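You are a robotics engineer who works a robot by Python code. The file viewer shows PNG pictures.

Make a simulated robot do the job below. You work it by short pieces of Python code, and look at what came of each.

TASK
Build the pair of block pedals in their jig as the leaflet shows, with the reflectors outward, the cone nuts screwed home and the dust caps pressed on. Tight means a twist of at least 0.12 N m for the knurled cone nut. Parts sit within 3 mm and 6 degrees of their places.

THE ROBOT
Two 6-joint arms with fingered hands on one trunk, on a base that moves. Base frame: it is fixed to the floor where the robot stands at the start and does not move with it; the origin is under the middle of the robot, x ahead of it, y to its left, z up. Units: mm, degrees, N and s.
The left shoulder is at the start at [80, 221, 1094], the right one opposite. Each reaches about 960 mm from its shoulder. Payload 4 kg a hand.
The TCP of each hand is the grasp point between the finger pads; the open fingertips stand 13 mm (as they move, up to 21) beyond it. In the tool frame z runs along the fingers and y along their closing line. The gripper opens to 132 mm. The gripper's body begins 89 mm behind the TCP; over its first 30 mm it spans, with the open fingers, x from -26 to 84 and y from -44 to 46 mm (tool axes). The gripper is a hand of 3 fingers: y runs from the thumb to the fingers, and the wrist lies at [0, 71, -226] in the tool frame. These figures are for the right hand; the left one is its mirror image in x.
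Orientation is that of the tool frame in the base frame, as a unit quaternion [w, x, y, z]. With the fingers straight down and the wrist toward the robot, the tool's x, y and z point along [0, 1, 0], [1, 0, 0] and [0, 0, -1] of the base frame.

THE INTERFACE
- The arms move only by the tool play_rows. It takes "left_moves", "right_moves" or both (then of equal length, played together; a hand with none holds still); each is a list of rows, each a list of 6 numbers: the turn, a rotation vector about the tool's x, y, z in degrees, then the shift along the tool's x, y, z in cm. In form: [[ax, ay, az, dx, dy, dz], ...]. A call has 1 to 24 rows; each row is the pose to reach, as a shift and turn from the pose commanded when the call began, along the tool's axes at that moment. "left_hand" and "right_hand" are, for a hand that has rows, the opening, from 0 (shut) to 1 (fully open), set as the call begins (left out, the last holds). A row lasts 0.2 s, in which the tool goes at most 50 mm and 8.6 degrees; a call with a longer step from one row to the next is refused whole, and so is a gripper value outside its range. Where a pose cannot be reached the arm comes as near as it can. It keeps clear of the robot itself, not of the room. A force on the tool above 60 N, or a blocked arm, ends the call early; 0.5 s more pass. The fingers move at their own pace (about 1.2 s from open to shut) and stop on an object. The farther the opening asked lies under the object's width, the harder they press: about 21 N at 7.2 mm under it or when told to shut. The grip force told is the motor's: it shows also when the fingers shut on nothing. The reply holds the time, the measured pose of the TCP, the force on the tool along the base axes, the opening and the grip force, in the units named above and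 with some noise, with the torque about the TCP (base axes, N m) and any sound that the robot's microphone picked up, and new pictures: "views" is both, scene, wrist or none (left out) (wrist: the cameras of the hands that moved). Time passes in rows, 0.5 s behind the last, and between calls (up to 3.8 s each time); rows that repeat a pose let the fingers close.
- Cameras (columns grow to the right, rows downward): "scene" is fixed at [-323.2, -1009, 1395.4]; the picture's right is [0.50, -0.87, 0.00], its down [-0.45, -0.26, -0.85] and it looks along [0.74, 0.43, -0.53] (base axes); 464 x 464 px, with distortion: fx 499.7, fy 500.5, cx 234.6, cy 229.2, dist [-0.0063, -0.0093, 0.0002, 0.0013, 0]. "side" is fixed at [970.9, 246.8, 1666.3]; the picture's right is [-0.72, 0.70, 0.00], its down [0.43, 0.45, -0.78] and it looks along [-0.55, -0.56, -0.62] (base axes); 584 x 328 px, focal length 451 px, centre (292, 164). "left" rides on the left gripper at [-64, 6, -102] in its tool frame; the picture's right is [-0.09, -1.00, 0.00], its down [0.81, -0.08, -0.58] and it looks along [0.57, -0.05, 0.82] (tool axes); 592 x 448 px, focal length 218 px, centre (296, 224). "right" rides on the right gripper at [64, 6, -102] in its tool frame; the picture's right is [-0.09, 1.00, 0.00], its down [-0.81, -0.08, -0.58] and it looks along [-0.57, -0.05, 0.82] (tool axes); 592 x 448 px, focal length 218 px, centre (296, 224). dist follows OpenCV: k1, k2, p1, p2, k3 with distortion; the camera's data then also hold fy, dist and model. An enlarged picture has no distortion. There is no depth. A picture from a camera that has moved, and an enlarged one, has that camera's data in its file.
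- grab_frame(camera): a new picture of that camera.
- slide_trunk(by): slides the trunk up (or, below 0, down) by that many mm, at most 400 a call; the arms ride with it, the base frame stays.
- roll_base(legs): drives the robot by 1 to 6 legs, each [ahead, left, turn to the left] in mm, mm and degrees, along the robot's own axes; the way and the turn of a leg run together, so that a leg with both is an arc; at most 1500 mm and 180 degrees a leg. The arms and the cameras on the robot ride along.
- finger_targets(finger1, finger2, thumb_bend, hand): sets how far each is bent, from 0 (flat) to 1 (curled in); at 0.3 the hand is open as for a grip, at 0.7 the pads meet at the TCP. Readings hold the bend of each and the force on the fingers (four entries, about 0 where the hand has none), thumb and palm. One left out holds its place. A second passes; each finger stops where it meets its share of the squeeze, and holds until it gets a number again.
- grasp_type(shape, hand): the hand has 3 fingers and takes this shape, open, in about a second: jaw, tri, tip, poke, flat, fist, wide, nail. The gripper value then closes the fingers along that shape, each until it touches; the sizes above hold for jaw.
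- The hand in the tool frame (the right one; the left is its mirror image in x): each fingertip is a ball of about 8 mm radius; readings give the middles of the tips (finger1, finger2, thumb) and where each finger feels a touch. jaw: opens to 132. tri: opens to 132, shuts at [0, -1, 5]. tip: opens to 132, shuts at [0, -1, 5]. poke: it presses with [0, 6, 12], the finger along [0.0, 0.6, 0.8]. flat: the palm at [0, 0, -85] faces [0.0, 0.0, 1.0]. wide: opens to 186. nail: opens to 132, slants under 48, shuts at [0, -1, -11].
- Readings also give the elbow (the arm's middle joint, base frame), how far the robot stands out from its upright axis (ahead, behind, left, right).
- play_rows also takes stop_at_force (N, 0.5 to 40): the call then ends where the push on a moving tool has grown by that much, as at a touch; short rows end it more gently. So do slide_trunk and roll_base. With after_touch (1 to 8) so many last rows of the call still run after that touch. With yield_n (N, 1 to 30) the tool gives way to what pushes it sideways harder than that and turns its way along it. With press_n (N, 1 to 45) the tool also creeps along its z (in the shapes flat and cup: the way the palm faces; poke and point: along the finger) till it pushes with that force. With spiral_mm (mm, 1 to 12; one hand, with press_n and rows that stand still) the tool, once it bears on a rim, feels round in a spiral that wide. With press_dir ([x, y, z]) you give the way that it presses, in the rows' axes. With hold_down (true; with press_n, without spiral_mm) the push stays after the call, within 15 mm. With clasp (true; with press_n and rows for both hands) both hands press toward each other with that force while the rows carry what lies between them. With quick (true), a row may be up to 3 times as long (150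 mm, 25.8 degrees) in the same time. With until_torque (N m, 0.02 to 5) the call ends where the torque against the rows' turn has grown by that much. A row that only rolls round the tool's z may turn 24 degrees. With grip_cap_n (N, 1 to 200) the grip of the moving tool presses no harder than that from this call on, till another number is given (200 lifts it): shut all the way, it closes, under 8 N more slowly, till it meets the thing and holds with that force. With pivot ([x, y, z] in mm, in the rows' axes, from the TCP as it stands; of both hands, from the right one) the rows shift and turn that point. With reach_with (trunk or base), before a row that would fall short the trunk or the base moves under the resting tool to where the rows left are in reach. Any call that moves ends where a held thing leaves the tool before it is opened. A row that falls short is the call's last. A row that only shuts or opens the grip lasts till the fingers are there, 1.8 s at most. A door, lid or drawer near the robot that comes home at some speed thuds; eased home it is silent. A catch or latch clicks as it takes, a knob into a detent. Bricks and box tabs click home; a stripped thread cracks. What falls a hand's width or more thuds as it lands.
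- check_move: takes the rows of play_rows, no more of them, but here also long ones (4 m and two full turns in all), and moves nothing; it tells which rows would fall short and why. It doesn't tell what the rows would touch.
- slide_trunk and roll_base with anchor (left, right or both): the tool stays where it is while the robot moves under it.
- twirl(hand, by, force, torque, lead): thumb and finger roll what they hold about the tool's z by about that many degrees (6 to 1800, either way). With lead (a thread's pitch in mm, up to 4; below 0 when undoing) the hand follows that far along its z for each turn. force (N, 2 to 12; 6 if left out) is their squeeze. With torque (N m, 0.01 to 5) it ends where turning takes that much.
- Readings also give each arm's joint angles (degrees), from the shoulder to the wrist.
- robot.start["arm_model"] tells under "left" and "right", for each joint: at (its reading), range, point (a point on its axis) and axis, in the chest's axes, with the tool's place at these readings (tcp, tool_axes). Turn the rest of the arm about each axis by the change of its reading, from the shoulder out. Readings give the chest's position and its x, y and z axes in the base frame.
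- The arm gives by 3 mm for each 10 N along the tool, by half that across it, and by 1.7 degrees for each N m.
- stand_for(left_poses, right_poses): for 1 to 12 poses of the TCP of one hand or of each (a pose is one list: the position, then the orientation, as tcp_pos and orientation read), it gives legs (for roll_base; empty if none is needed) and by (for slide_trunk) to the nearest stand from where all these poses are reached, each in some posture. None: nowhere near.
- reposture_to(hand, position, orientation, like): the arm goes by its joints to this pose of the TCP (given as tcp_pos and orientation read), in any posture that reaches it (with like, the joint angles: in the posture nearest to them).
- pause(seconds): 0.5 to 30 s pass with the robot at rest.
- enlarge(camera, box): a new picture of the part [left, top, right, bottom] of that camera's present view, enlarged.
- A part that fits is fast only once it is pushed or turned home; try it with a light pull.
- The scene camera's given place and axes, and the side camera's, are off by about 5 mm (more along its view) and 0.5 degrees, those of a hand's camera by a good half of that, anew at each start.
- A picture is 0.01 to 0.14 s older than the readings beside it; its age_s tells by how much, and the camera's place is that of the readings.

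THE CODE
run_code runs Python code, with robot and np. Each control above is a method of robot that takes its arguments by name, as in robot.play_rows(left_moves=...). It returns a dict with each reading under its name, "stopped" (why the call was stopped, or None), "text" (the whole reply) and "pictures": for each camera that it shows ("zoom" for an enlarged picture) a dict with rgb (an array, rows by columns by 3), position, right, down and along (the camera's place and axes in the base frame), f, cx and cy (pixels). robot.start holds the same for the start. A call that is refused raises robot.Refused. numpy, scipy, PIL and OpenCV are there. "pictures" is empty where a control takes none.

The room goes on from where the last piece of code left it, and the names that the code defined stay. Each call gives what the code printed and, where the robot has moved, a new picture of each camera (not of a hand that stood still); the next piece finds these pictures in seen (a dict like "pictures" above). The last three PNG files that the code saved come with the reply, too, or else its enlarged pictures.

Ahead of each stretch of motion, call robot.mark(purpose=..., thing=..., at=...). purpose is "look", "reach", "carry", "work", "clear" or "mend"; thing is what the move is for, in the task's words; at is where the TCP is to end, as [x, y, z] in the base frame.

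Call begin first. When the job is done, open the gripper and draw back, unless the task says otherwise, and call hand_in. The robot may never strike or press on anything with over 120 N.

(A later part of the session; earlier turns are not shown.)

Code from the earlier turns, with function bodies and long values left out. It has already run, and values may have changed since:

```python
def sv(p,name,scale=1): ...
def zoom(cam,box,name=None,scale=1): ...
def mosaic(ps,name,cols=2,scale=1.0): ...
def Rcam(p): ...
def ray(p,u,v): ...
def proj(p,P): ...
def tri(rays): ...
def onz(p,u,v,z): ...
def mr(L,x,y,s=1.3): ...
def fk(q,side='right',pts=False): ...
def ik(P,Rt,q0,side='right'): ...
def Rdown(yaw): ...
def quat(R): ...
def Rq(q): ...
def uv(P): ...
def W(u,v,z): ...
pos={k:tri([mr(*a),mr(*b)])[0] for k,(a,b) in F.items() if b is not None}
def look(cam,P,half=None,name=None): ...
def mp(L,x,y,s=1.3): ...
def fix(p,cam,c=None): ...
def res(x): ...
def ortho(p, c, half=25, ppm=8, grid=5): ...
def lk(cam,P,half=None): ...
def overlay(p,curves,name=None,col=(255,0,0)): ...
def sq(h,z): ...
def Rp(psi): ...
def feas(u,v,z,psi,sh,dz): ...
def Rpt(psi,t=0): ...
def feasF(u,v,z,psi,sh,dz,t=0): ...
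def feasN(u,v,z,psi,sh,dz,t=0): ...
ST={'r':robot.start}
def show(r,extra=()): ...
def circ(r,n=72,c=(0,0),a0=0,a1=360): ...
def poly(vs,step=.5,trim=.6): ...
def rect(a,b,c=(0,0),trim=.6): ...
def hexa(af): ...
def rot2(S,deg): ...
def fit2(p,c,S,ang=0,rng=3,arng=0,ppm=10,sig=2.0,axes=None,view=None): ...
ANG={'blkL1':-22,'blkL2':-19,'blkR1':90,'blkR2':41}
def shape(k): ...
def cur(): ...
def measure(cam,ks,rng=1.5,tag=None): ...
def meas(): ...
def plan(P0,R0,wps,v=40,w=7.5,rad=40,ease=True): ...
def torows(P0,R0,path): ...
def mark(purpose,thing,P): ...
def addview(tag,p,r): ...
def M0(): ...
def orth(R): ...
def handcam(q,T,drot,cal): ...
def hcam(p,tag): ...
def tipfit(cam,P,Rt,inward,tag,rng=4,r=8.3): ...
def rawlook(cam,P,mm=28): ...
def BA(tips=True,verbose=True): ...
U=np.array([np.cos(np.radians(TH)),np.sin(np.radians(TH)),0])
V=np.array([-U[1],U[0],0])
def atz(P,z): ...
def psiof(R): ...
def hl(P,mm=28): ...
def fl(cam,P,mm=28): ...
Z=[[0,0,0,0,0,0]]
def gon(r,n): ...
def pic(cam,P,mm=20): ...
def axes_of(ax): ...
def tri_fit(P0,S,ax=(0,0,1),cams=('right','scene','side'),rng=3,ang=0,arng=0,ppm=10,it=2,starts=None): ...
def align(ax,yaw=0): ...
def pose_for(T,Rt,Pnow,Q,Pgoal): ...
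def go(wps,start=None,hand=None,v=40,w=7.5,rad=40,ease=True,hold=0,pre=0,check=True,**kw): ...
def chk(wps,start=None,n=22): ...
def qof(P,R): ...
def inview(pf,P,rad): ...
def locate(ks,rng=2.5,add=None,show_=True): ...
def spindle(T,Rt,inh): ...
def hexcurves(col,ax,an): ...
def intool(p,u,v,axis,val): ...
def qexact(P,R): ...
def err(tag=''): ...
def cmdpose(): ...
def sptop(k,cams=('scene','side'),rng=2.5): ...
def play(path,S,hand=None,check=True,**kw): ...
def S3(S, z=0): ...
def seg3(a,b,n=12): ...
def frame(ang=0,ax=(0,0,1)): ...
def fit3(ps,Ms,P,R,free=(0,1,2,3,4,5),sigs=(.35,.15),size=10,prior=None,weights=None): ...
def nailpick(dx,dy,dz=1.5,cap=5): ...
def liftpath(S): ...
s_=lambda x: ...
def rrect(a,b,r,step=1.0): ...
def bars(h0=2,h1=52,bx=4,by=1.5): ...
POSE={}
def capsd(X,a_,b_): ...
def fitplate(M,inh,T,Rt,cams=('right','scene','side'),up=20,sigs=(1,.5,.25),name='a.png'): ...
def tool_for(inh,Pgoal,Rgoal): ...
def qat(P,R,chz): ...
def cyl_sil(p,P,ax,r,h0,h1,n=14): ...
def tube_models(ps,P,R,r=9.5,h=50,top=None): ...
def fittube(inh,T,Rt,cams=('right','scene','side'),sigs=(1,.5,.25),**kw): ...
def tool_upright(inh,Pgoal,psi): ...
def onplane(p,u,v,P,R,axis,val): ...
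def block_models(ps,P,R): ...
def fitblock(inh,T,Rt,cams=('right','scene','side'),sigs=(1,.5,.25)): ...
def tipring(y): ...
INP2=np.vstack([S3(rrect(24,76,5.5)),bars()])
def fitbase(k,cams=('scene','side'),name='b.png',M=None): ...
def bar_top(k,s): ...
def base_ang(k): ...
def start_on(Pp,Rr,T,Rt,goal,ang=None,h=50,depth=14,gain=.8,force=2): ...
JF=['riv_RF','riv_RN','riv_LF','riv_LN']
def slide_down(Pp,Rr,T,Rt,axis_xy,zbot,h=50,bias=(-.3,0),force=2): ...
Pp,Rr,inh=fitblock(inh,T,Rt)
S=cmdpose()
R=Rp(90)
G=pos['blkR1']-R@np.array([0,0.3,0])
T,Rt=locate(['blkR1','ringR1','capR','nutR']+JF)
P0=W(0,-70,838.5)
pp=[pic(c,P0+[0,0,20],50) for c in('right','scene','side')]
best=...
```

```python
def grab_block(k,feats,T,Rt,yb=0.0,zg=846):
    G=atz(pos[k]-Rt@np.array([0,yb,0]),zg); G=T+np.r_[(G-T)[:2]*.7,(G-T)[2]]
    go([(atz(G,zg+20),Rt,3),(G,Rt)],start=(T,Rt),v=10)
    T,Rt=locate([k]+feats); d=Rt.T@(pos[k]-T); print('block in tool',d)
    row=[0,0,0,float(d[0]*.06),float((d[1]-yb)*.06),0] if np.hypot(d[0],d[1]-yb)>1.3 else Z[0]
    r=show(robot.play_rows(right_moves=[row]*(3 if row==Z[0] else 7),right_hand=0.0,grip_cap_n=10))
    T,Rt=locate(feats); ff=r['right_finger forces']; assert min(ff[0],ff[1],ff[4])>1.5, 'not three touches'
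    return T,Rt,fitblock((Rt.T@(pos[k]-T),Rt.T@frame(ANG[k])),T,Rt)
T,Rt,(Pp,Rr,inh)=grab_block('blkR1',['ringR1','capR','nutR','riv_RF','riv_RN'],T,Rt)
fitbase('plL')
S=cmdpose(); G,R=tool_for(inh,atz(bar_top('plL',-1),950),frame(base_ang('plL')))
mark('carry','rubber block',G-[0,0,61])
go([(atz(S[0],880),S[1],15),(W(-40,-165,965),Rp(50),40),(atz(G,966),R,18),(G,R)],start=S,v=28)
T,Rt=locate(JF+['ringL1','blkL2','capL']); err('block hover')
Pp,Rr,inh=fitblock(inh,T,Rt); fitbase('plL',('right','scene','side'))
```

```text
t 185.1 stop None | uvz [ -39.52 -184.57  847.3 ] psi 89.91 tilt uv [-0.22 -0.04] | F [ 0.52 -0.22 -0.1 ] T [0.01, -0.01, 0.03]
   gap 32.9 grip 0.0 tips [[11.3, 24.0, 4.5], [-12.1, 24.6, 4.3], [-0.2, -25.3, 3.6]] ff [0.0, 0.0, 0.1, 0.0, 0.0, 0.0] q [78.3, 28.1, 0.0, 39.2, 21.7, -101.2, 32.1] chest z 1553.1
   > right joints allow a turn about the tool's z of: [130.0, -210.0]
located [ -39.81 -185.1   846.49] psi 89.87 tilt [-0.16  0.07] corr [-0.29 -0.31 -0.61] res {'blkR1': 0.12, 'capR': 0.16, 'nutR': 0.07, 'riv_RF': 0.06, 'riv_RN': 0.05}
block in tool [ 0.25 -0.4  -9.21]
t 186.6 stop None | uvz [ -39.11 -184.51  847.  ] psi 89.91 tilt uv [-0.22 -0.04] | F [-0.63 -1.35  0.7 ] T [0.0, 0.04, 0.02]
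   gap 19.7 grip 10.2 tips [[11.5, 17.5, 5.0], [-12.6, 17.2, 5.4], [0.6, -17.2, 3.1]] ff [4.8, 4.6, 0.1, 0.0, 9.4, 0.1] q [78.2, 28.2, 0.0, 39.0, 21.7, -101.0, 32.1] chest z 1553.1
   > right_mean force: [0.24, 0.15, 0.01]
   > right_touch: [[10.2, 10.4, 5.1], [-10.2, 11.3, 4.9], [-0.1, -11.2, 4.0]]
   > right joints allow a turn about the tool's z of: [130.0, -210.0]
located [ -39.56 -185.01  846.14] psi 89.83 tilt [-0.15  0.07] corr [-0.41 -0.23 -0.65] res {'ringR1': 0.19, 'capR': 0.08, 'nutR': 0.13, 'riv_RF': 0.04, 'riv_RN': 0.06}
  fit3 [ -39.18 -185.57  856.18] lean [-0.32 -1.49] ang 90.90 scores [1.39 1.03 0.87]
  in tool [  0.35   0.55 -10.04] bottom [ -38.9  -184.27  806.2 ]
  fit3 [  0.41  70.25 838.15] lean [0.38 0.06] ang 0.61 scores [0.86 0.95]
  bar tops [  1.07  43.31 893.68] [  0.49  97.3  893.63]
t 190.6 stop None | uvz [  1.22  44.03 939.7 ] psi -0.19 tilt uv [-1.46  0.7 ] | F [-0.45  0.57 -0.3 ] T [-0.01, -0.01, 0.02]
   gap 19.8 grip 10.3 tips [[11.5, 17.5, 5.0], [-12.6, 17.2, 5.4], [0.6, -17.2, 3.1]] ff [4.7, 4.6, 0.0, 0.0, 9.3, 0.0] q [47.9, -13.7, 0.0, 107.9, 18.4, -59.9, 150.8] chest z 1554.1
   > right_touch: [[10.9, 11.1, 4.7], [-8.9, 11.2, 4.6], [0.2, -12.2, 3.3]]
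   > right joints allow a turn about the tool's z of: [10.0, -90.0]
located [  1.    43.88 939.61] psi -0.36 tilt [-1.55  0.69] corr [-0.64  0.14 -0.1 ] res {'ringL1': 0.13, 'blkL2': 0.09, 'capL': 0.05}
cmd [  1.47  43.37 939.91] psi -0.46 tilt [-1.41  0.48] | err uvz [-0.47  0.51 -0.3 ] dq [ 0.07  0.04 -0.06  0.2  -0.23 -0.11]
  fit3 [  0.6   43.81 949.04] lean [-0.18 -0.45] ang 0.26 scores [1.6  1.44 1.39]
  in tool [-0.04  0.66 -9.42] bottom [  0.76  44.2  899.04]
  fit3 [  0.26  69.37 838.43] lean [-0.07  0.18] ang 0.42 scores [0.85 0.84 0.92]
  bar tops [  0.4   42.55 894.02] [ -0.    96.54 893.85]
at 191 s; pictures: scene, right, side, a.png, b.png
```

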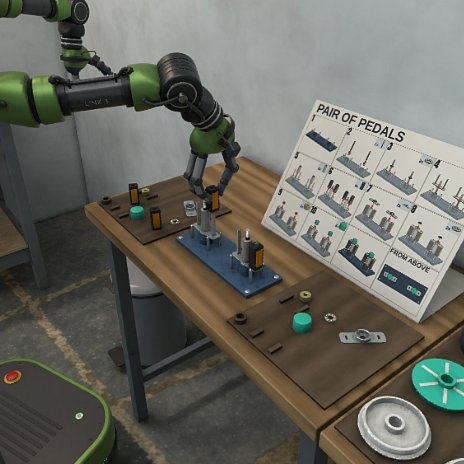

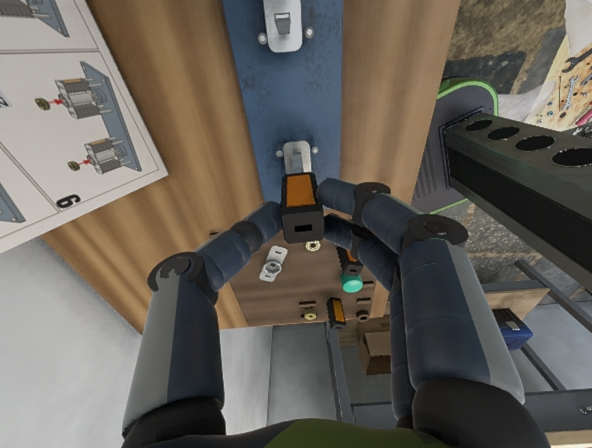

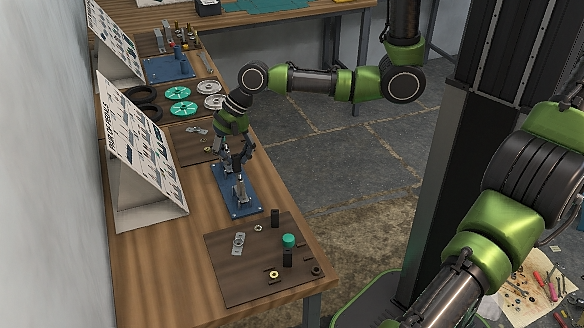

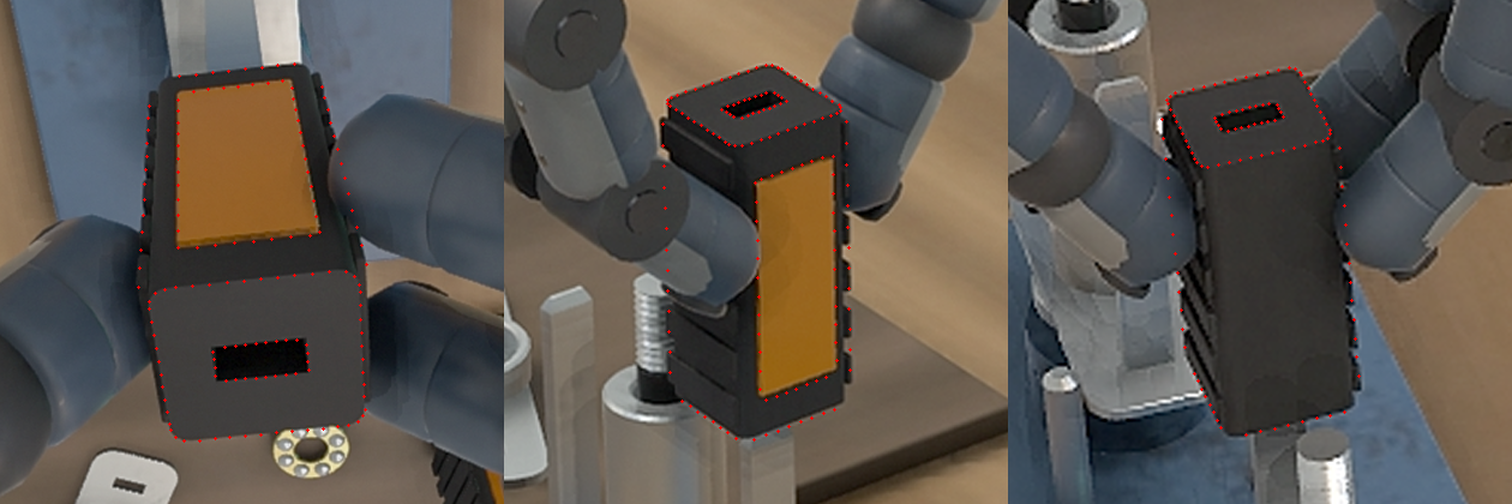

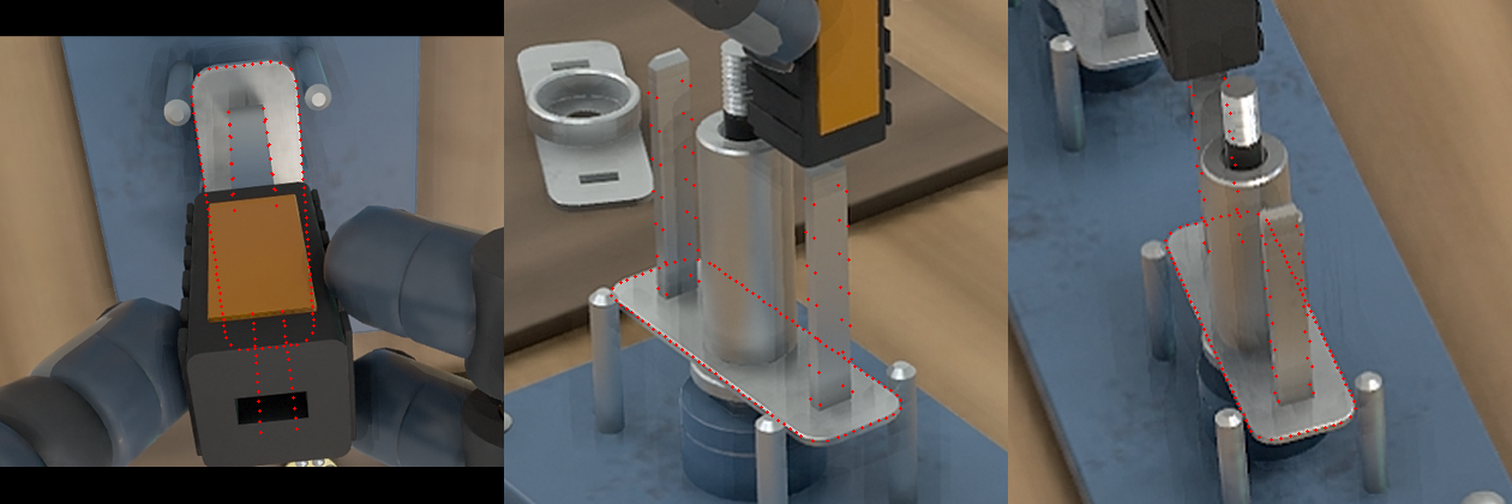

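```python
goal=W(0.5,42.9,894)
r=start_on(Pp,Rr,T,Rt,goal,base_ang('plL'),gain=.7)
LF=JF+['ringL1','blkL2','capL']
T,Rt=locate(LF); Pp,Rr,inh=fitblock(inh,T,Rt)
assert not r['stopped'] and Pp[2]<940
def slide_down(Pp,Rr,T,Rt,axis_xy,zbot,h=50,force=2,gain=.35):
    mid=Pp-h/2*Rr[:,2]; d=atz(axis_xy-mid,0)*gain; dz=zbot-(Pp-h*Rr[:,2])[2]
    path=plan(T,Rt,[(T+d+[0,0,dz+7],Rt)],v=5,ease=False); path+=plan(*path[-1],[(T+d+[0,0,dz],Rt)],v=2.4,ease=False)
    return play(path,(T,Rt),stop_at_force=force)
r=slide_down(Pp,Rr,T,Rt,goal,839.2)
T,Rt=locate(LF); Pp,Rr,inh=fitblock(inh,T,Rt)
```

```text
t 192.1 stop None | uvz [  1.81  44.71 923.5 ] psi -0.19 tilt uv [-1.46  0.7 ] | F [ 0.59 -1.16 -0.9 ] T [-0.02, 0.02, 0.0]
   gap 19.8 grip 10.3 tips [[11.5, 17.5, 5.0], [-12.6, 17.2, 5.4], [0.6, -17.2, 3.1]] ff [4.8, 4.6, 0.1, 0.0, 9.3, 0.0] q [48.1, -13.5, 0.0, 105.0, 19.1, -57.4, 149.6] chest z 1554.1
   > right_touch: [[11.5, 10.2, 5.1], [-8.6, 11.1, 5.0], [0.5, -11.1, 3.1]]
   > right joints allow a turn about the tool's z of: [10.0, -90.0]
located [  1.76  43.83 923.28] psi -0.30 tilt [-1.54  0.61] corr [-0.4  -0.52 -0.07] res {'ringL1': 0.17, 'blkL2': 0.07, 'capL': 0.2}
  fit3 [  1.37  43.15 933.41] lean [-0.18 -0.4 ] ang 0.51 scores [1.59 1.45 1.4 ]
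  in tool [  0.57   0.66 -10.12] bottom [  1.52  43.51 883.41]
t 195.1 stop None | uvz [  1.34  41.15 878.8 ] psi -0.19 tilt uv [-1.46  0.7 ] | F [-0.41 -1.36  0.1 ] T [0.02, 0.01, 0.02]
   gap 19.8 grip 10.7 tips [[12.0, 16.8, 3.4], [-12.6, 17.2, 5.4], [0.6, -17.2, 3.1]] ff [4.4, 5.0, 0.1, 0.0, 9.6, 0.0] q [48.4, -12.5, 0.0, 96.6, 21.2, -50.5, 146.0] chest z 1554.1
   > right_touch: [[10.9, 10.6, 3.7], [-8.9, 11.0, 5.4], [0.5, -10.5, 3.9]]
   > right joints allow a turn about the tool's z of: [10.0, -110.0]
located [  0.73  41.72 878.21] psi -0.31 tilt [-1.47  0.69] corr [-0.64  0.63 -0.58] res {'riv_LF': 0.18, 'ringL1': 0.2, 'blkL2': 0.07, 'capL': 0.11}
  fit3 [  0.82  41.18 888.29] lean [ 0.52 -0.35] ang 0.37 scores [1.3  1.14 1.  ]
  in tool [  0.41   0.17 -10.09] bottom [  0.36  41.49 838.3 ]
at 195 s; pictures: scene, right, side, a.png
```

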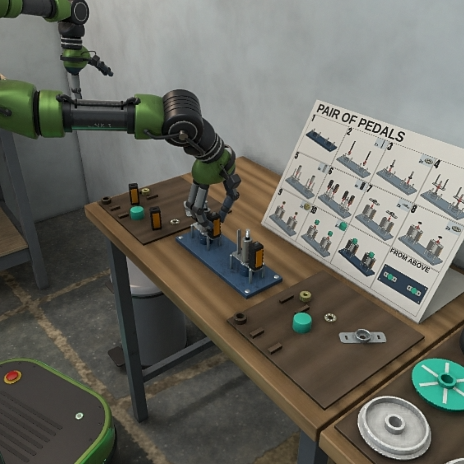

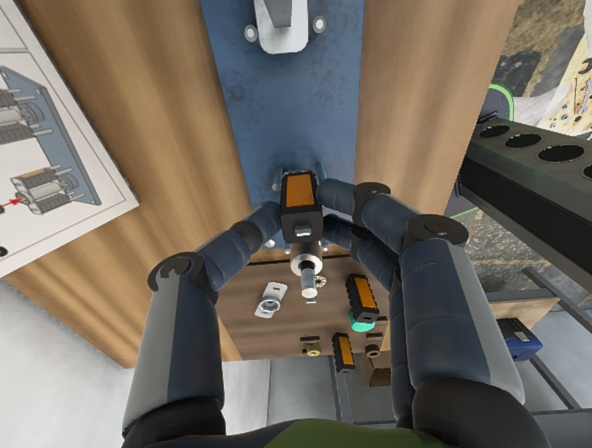

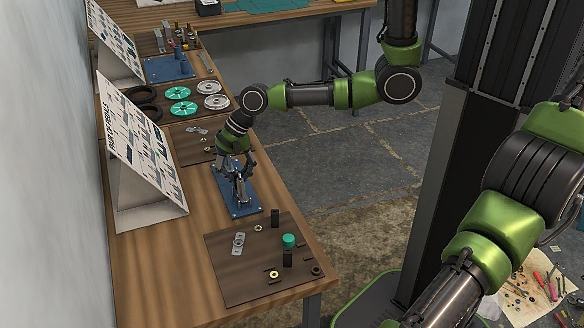

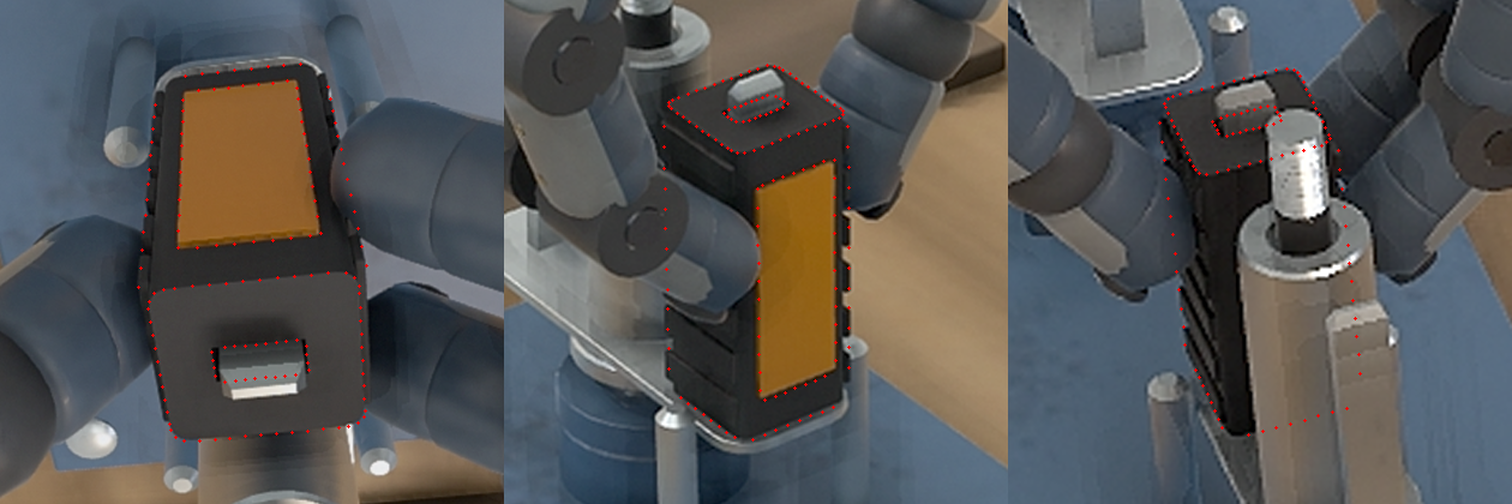

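```python
mark('clear','rubber block',atz(T,904))
show(robot.play_rows(right_moves=Z,right_hand=0.25))
show(robot.slide_trunk(by=26))
S=cmdpose(); R=Rpt(160.3,5); G=atz(pos['blkL2'],841)-R@np.array([0,0.3,4.5]); mark('reach','rubber block',G)
wps=[(atz(S[0],935),Rp(6),12),(W(-25,150,930),Rp(75),40),(atz(G,903),Rpt(135,5),15),(atz(G,879),R)]
print(len(plan(*S,wps,36,8.1)),qat(atz(G,879),R,1580),qat(atz(G,903),Rpt(135,5),1580))
go(wps,start=S,v=36,w=8.1)
T,Rt=locate(['blkL2','ringL1','capL','blkL1','nutL']+JF); err('block hover')
print('block in tool',Rt.T@(atz(pos['blkL2'],874.5)-T))
mosaic([hl(T,45),fl('scene',T,45),fl('side',T,45)],'b.png',3)
```

```text
t 196.3 stop None | uvz [  1.13  41.39 878.6 ] psi -0.19 tilt uv [-1.68  0.57] | F [-0.48 -0.42 -0.6 ] T [0.0, 0.01, -0.01]
   gap 33.8 grip 0.1 tips [[11.9, 23.8, 5.5], [-12.2, 24.5, 5.3], [0.5, -24.9, 4.0]] ff [0.0, 0.1, 0.1, 0.0, 0.0, 0.0] q [48.4, -12.5, 0.0, 96.6, 21.2, -50.5, 146.0] chest z 1554.1
   > right_mean force: [-0.21, -0.01, 0.26]
   > right joints allow a turn about the tool's z of: [10.0, -110.0]
t 197.4 stop None | uvz [  1.81  42.11 903.1 ] psi -0.19 tilt uv [-1.68  0.57] | F [0.59 0.14 0.4 ] T [-0.01, -0.01, 0.01]
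   gap 34.2 grip 0.0 tips [[11.9, 23.8, 5.5], [-12.2, 24.5, 5.3], [0.5, -24.9, 4.0]] ff [0.0, 0.1, 0.0, 0.0, 0.0, 0.0] q [48.3, -12.4, 0.0, 96.7, 21.1, -50.6, 146.2] chest z 1578.3
23 ([22, -8, 88, 13, -113, 22], 0.0) ([25, -10, 95, 24, -110, 45], 0.0)
t 202.3 stop None | uvz [-56.1  187.19 879.2 ] psi 160.07 tilt uv [ 4.41 -1.51] | F [0.1 0.8 0.1] T [0.0, 0.01, 0.02]
   gap 34.2 grip 0.1 tips [[11.9, 23.8, 5.5], [-12.2, 24.5, 5.3], [0.5, -24.9, 4.0]] ff [0.0, 0.0, 0.0, 0.0, 0.0, 0.0] q [22.1, -7.6, 0.0, 88.6, 12.7, -113.8, 21.9] chest z 1578.3
   > right joints allow a turn about the tool's z of: [120.0, -10.0]
located [-56.21 187.47 878.41] psi 160.11 tilt [ 4.46 -1.48] corr [-0.23  0.24 -0.67] res {'blkL2': 0.01, 'ringL1': 0.11, 'capL': 0.13, 'riv_RN': 0.04, 'riv_LF': 0.08}
cmd [-55.85 188.48 879.12] psi 160.28 tilt [ 4.71 -1.69] | err uvz [-0.36 -1.01 -0.71] dq [ 0.36  0.12 -0.29  0.09 -0.13 -0.24]
block in tool [1.11 0.61 3.98]
at 202 s; pictures: scene, right, left, side, b.png
```

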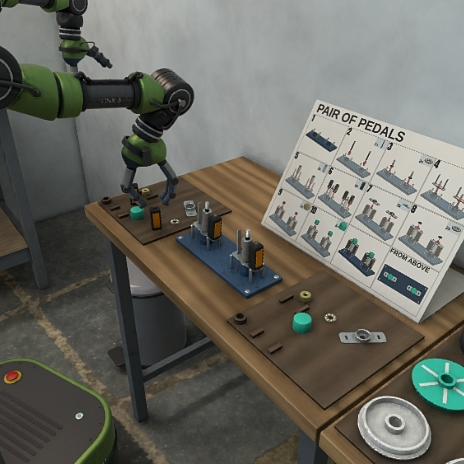

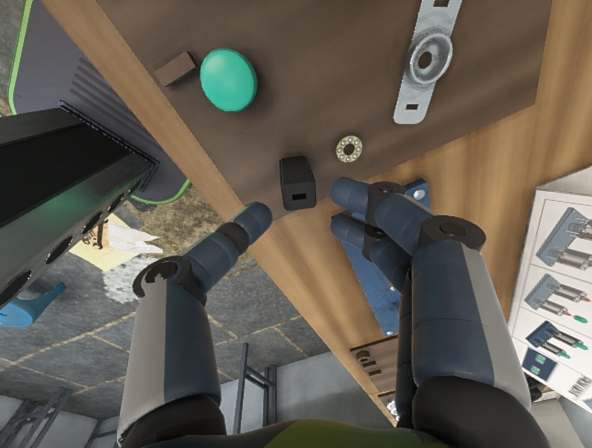

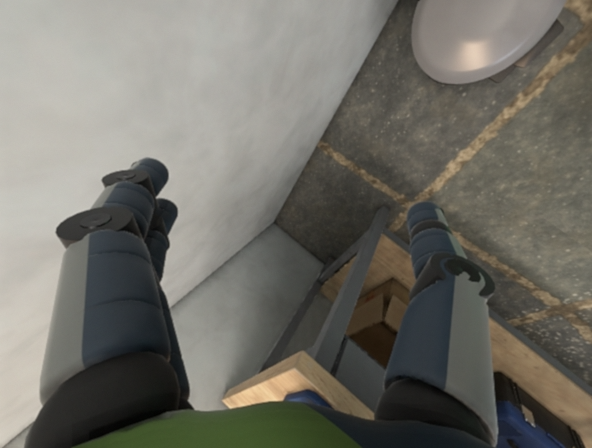

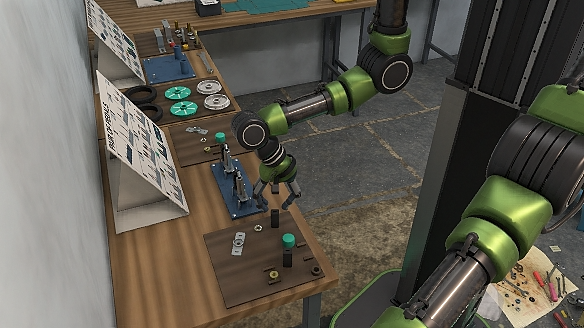

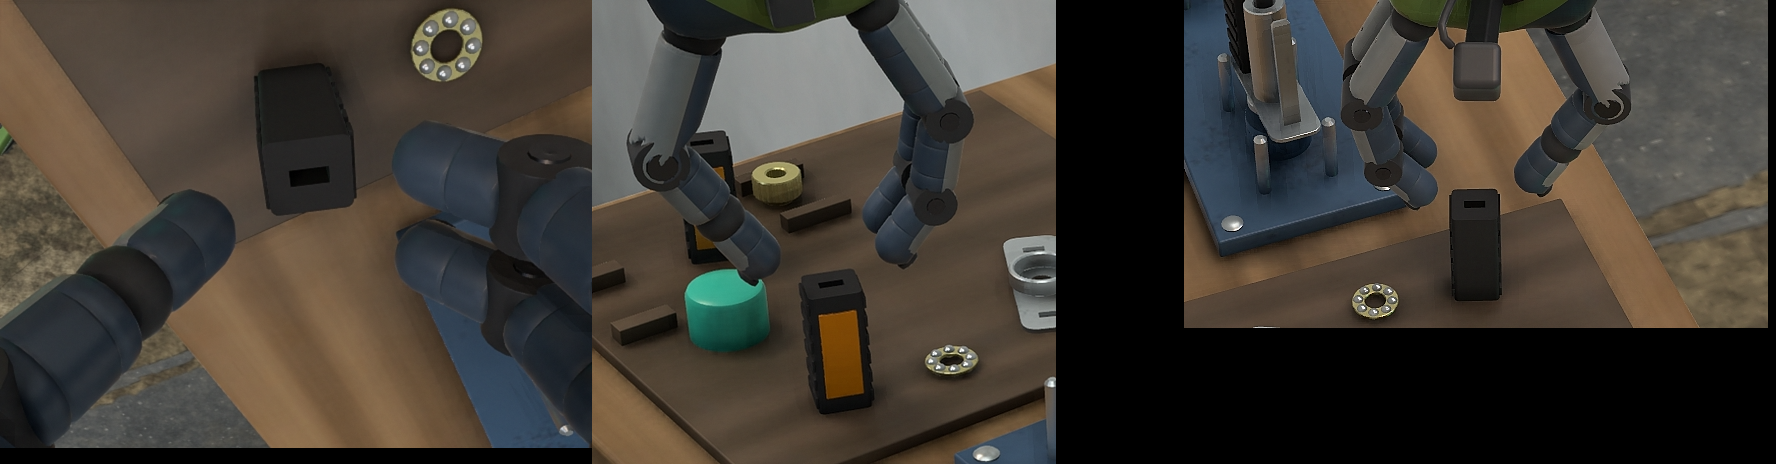

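```python
import inspect
T,Rt=locate(LF)
for dz in (0,-10,-25):
    print(dz,'block axis in tool', Rt.T@(pos['blkL2']+[0,0,dz]-T))
p=robot.grab_frame(camera='right')['pictures']['right']; sv(p,'a.png',1.5)
sv(robot.grab_frame(camera='scene')['pictures']['scene'],'b.png',1.6)
sv(robot.grab_frame(camera='side')['pictures']['side'],'c.png',1.6)
print(ST['r']['right_joint angles'],ST['r']['right_fingertips'])
```

```text
located [-56.21 187.47 878.41] psi 160.11 tilt [ 4.46 -1.48] corr [-0.23  0.24 -0.67] res {'riv_RN': 0.04, 'riv_LF': 0.08, 'ringL1': 0.11, 'blkL2': 0.01, 'capL': 0.13}
0 block axis in tool [ 1.07 -0.93 22.72]
-10 block axis in tool [ 1.05 -1.75 32.69]
-25 block axis in tool [ 1.02 -2.98 47.64]
[22.1, -7.6, 0.0, 88.6, 12.7, -113.8, 21.9] [[11.9, 23.8, 5.5], [-12.2, 24.5, 5.3], [0.5, -24.9, 4.0]]
at 202 s; pictures: a.png, b.png, c.png
```

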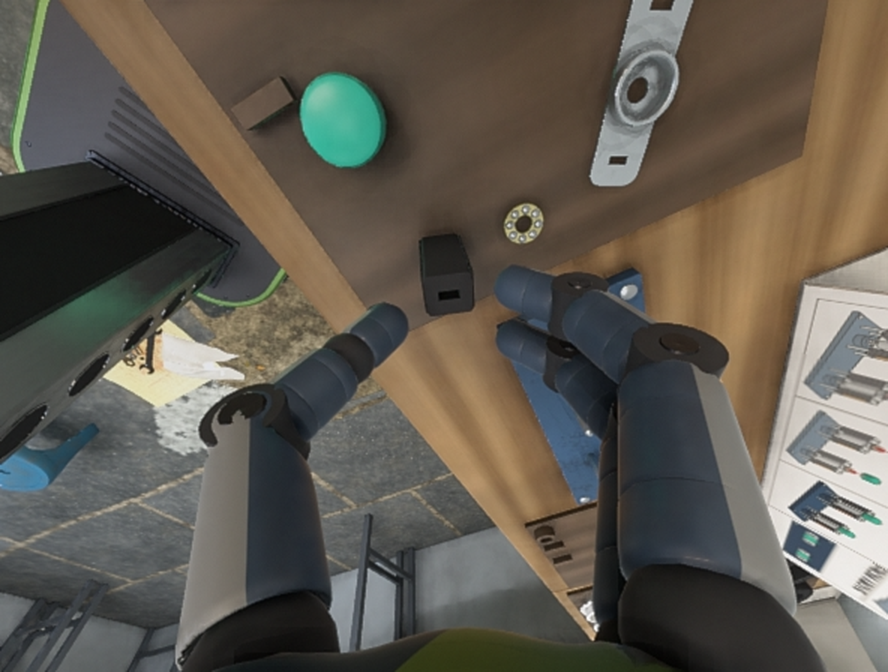

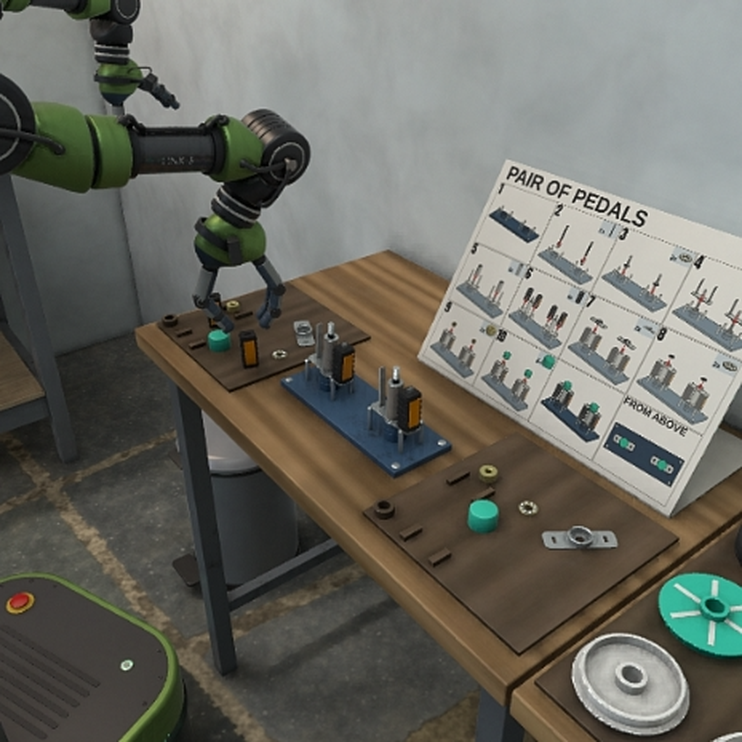

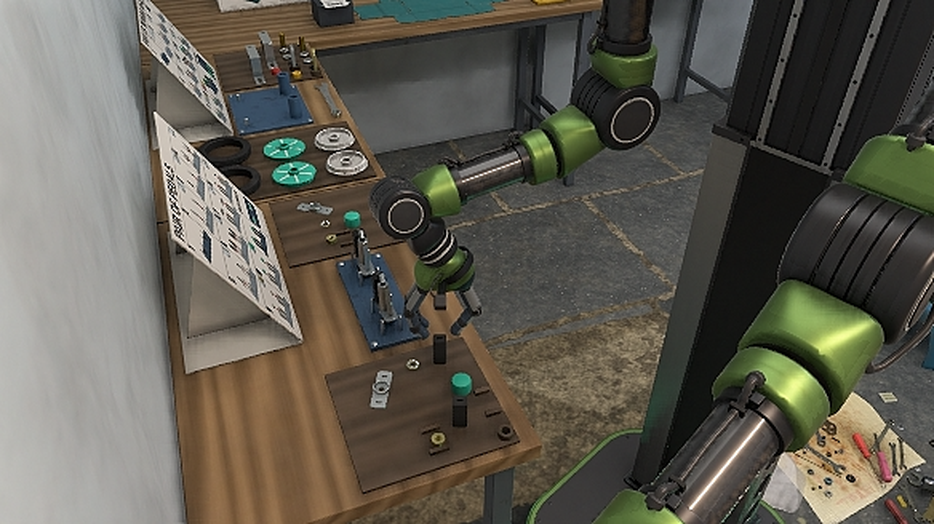

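```python
mark('reach','rubber block',atz(pos['blkL2'],846))
T,Rt,(Pp,Rr,inh)=grab_block('blkL2',['ringL1','capL','riv_LF','riv_RN'],T,Rt,0.8)
```

```text
t 203.9 stop None | uvz [-55.03 188.51 846.7 ] psi 160.07 tilt uv [ 4.41 -1.51] | F [ 0.48 -0.12  0.1 ] T [0.04, 0.01, -0.04]
   gap 34.2 grip 0.0 tips [[11.9, 23.8, 5.5], [-12.2, 24.5, 5.3], [0.5, -24.9, 4.0]] ff [0.0, 0.0, 0.1, 0.0, 0.0, 0.0] q [21.7, -6.0, 0.0, 81.3, 12.5, -108.3, 21.0] chest z 1578.3
   > right joints allow a turn about the tool's z of: [140.0, -190.0]
located [-55.7  189.49 846.37] psi 160.16 tilt [ 4.49 -1.46] corr [-0.58  1.04 -0.35] res {'blkL2': 0.02, 'ringL1': 0.14, 'capL': 0.07}
block in tool [-0.94  1.9  -9.2 ]
t 206.5 stop None | uvz [-54.76 189.16 847.5 ] psi 160.07 tilt uv [ 4.41 -1.51] | F [-0.25  0.87 -0.1 ] T [0.01, -0.01, -0.02]
   gap 19.1 grip 9.8 tips [[12.1, 16.1, 5.7], [-12.1, 17.2, 5.3], [-0.1, -17.0, 3.5]] ff [4.7, 4.3, 0.0, 0.0, 9.0, 0.1] q [22.0, -6.0, 0.0, 81.4, 12.4, -108.4, 20.8] chest z 1578.3
   > right_mean force: [0.12, -0.07, -0.12]
   > right_touch: [[10.3, 11.3, 4.4], [-10.1, 10.4, 5.2], [0.3, -10.7, 3.7]]
   > right joints allow a turn about the tool's z of: [140.0, -190.0]
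located [-55.47 188.38 846.8 ] psi 160.14 tilt [ 4.46 -1.55] corr [-0.92 -0.32 -0.57] res {'ringL1': 0.07, 'capL': 0.05, 'riv_LF': 0.06}
  fit3 [-54.66 188.27 856.03] lean [1.41 0.37] ang -20.39 scores [1.26 1.35 1.52]
  in tool [ 0.18  1.56 -9.13] bottom [-55.89 187.94 806.05]
at 207 s; pictures: scene, right, side, a.png
```

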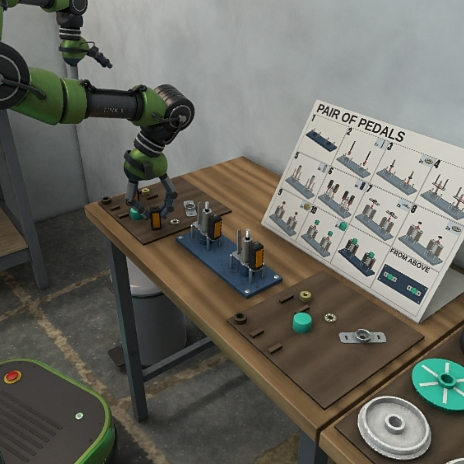

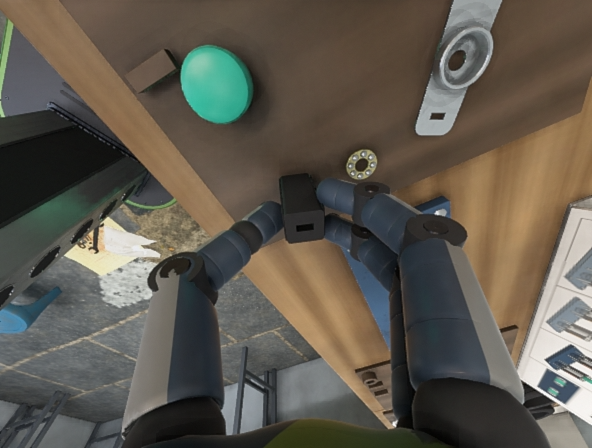

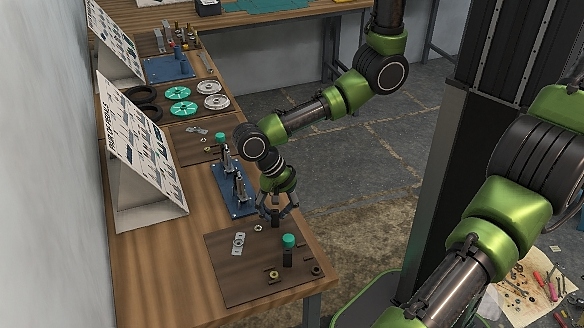

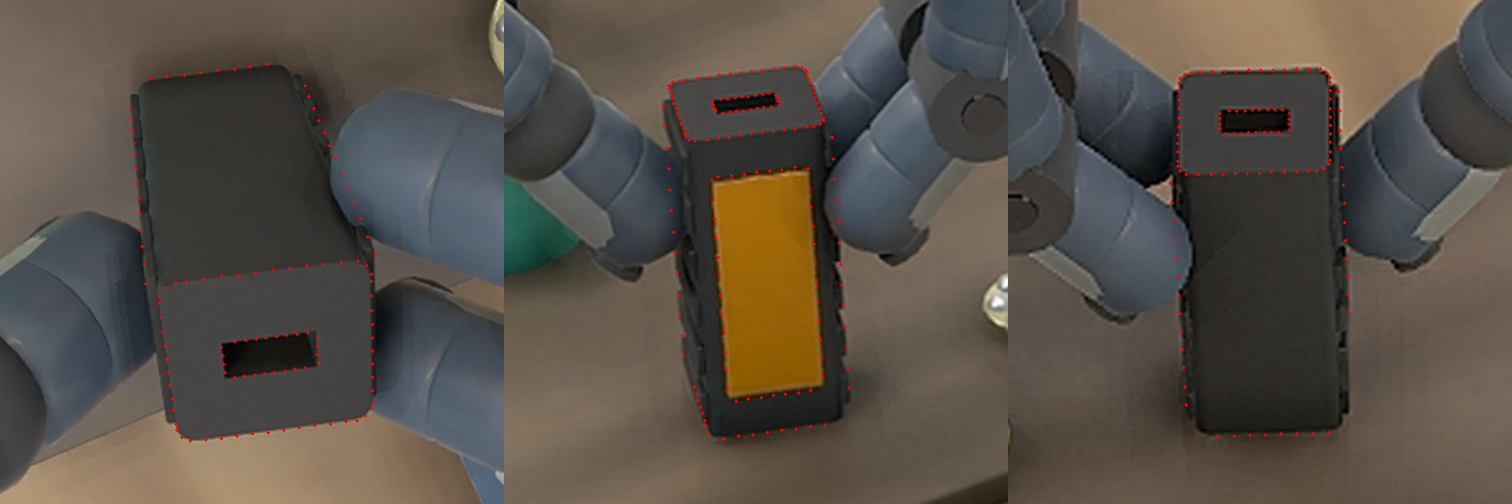

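```python
print(POSE['plR'][0], uv(bar_top('plR',1)), uv(bar_top('plR',-1)), base_ang('plR'))
print(INP2.shape, INP2[:,:3].min(0), INP2[:,:3].max(0))
S=cmdpose()
G,RG=tool_for(inh,atz(bar_top('plR',1),950),frame(base_ang('plR')+180))
print(uv(G),psiof(RG),np.degrees([RG[:,2]@U,RG[:,2]@V]))
wps=[(atz(S[0],870),S[1],12),(W(-52,184,903),Rpt(135,5),25),(W(-30,150,945),Rp(80),40),(W(-35,60,965),Rp(35),40),(W(-15,-30,962),RG,25),(G,RG)]
print(chk(wps,S))
for P,R,*_ in wps: print(uv(P),qat(P,R,1578.3))
```

```text
[ 367.74 -640.69  838.43] [  0.56 -42.92 893.89] [  0.59 -96.92 893.98] 0.037914200737109806
(296, 6) [-12. -38.   0.] [12. 38. 52.]
[  1.16 -42.88 940.75] 0.476918504613252 [-5.9  -0.94]
every row is in reach /22
[-54.67 188.04 870.  ] ([22, -7, 86, 12, -112, 22], 0.0)
[-52. 184. 903.] ([26, -10, 94, 24, -111, 45], 0.0)
[-30. 150. 945.] ([40, -13, 103, 40, -95, 85], 0.0)
[-35.  60. 965.] ([55, -16, 109, 37, -78, 110], 0.0)
[-15. -30. 962.] ([59, -8, 103, 21, -67, 140], 0.0)
[  1.16 -42.88 940.75] ([59, -5, 96, 21, -64, 138], 0.0)
at 207 s; pictures: scene, side
```

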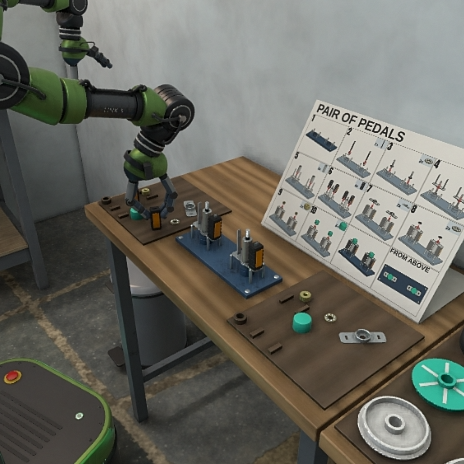

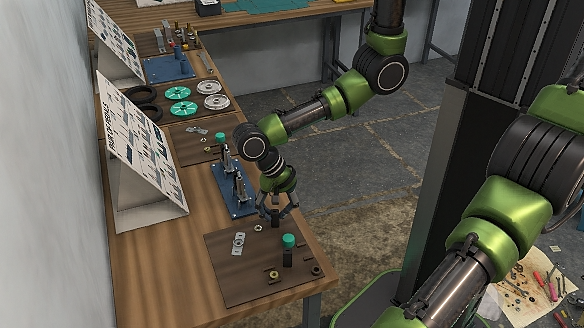

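```python
mark('carry','rubber block',atz(G,879))
r=go(wps,start=S,v=40,w=8)
T,Rt=locate(JF)
Pp,Rr,inh=fitblock(inh,T,Rt)
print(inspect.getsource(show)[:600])
```

```text
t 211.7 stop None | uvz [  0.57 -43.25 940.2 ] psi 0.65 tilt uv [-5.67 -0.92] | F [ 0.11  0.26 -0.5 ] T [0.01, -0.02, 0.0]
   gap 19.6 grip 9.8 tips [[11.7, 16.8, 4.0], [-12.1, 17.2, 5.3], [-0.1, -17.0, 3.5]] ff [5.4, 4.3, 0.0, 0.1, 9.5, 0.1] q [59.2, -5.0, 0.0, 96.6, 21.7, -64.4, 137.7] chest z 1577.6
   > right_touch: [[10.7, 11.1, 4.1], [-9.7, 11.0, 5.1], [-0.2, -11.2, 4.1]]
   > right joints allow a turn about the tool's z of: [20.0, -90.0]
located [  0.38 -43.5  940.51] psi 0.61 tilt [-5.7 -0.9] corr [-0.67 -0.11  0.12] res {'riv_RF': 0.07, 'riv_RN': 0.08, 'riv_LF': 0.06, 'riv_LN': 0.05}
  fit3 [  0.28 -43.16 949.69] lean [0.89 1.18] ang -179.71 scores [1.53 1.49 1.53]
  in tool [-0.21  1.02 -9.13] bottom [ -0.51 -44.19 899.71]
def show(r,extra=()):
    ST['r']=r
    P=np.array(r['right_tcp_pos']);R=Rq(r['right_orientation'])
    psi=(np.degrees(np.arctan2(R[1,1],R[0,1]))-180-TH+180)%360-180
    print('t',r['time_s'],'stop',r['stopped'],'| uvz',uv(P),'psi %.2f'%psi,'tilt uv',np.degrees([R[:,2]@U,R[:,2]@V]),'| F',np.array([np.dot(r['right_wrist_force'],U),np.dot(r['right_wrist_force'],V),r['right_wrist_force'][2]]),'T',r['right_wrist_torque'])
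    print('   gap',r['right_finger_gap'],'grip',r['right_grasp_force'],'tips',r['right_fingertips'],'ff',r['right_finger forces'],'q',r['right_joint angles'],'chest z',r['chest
at 212 s; pictures: scene, right, side, a.png
```

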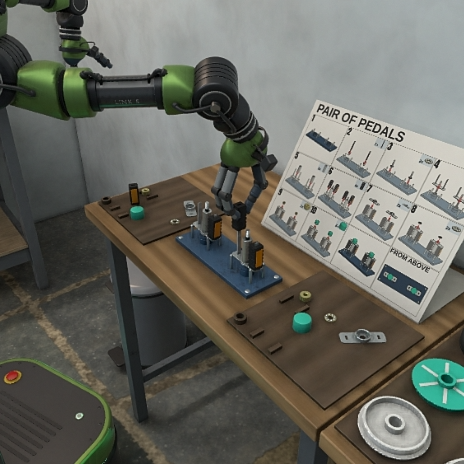

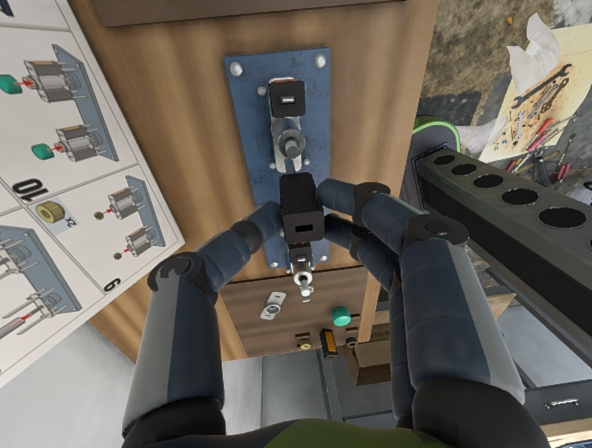

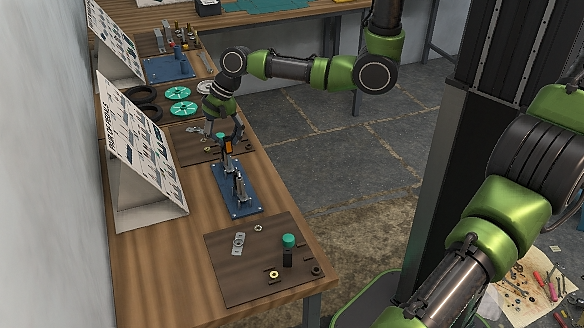

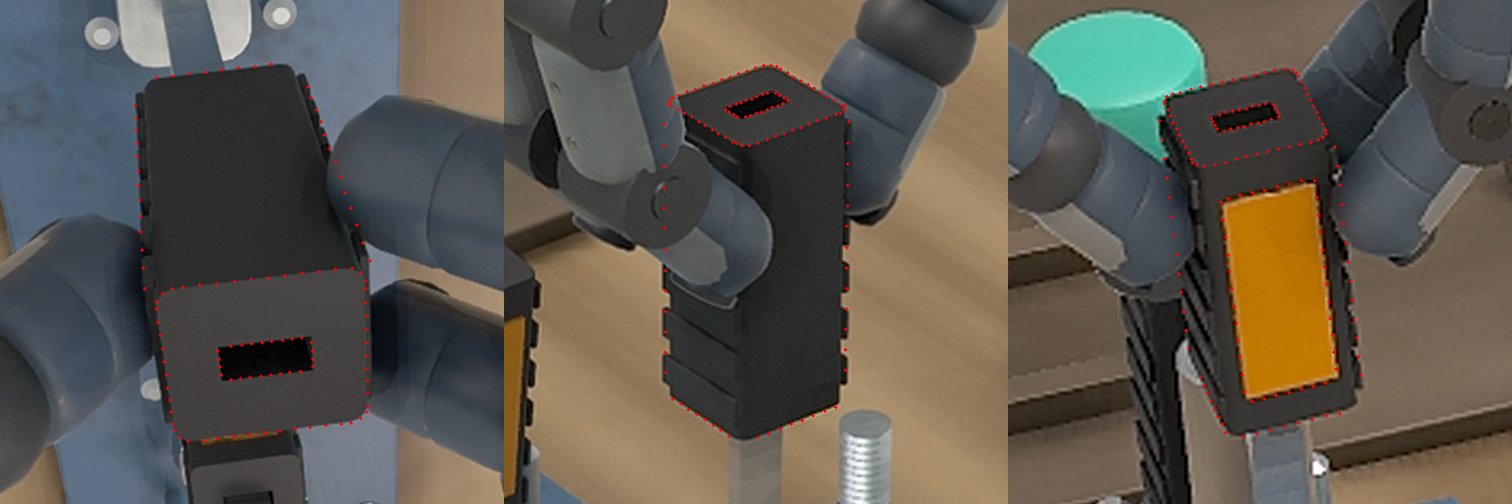

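```python
old=POSE['plR']
fitbase('plR',cams=('scene','side'))
print(uv(old[0]),uv(POSE['plR'][0]))
```

```text
fit3 [  0.3  -69.15 839.41] lean [0.99 1.51] ang -1.40 scores [0.69 0.99]
  bar tops [  0.61 -94.66 895.6 ] [  1.9  -40.7  894.16]
[  0.52 -70.02 838.43] [  0.3  -69.15 839.41]
at 212 s; pictures: b.png
```

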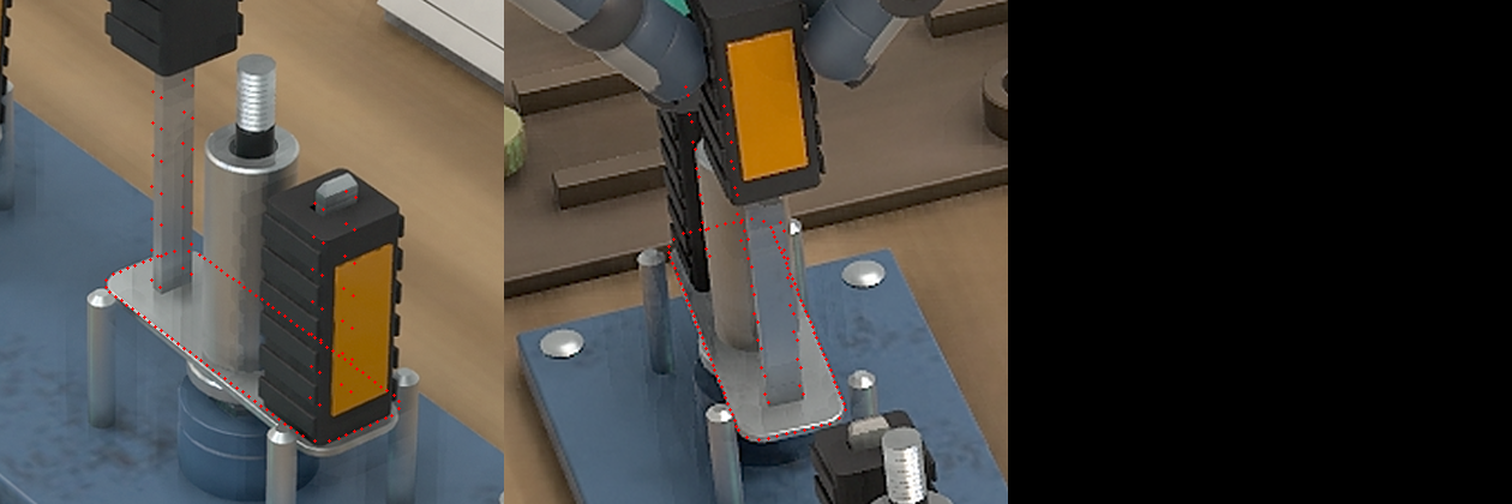

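```python
POSE['plR']=old
def hidden(X,cam,occ,eps=0.6):
    """X world points; occ list of ('box',P,R,half(3)) centred or ('cyl',P,R,r,hh)"""
    h=np.zeros(len(X),bool); d=cam-X; d/=np.linalg.norm(d,axis=1)[:,None]
    ts=np.arange(eps+.6,160,.7)
    Q=X[:,None]+d[:,None]*ts[None,:,None]
    for o in occ:
        L=(Q-o[1])@o[2]
        if o[0]=='box': h|=(np.abs(L)<np.array(o[3])).all(2).any(1)
        else: h|=((np.hypot(L[...,0],L[...,1])<o[3])&(np.abs(L[...,2])<o[4])).any(1)
    return h
def barmodel(s,z0=1,z1=52.5):
    return np.vstack([seg3((x,27*s+y,z0),(x,27*s+y,z1),max(4,int((z1-z0)/1.5))) for x in(-4,4) for y in(-1.5,1.5)])
def pedal_occ(k,blocks,extra=()):
    P,R=POSE[k]; occ=[('cyl',P+R@[0,0,25],R,10.2,25.5),('cyl',P+R@[0,0,35],R,4.3,35)]
    for s in(-1,1): occ.append(('box',P+R@[0,27*s,27],R,(3.7,1.2,27)))
    for s in blocks: occ.append(('box',P+R@[0,27*s,25],R,(11.5,10.3,25.5)))
    return occ+list(extra)
def heldblock(Pp,Rr): return ('box',Pp-25*Rr[:,2],Rr,(11.8,10.5,26))
def fitbase2(k,blocks,cams=('scene','side'),extra=(),name='b.png',prior=(1.5,1.5,1,1,1,1)):
    P0,R0=POSE[k]; pp=[pic(c,P0+[0,0,25],55) for c in cams]; Ms=[]
    M=np.vstack([S3(rrect(24,76,5.5)),barmodel(1),barmodel(-1)])
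    for p in pp:
        Ms.append(M[~hidden(P0+M[:,:3]@R0.T,p['position'],pedal_occ(k,blocks,extra))])
    Pq,Rq_,im=fit3(pp,Ms,P0,R0,sigs=(.6,.3),size=30,prior=prior); mosaic(im,name,3,1.2)
    print('  bar tops',uv(Pq+Rq_@[0,-27,55.5]),uv(Pq+Rq_@[0,27,55.5])); return Pq,Rq_
q=fitbase2('plR',[-1],cams=('scene','side','right'),extra=[heldblock(Pp,Rr)])
```

```text
fit3 [  0.14 -69.15 838.5 ] lean [ 0.09 -0.19] ang -1.79 scores [1.12 1.1  1.65]
  bar tops [ -0.61 -96.33 893.91] [  1.08 -42.35 894.09]
at 212 s; pictures: b.png
```

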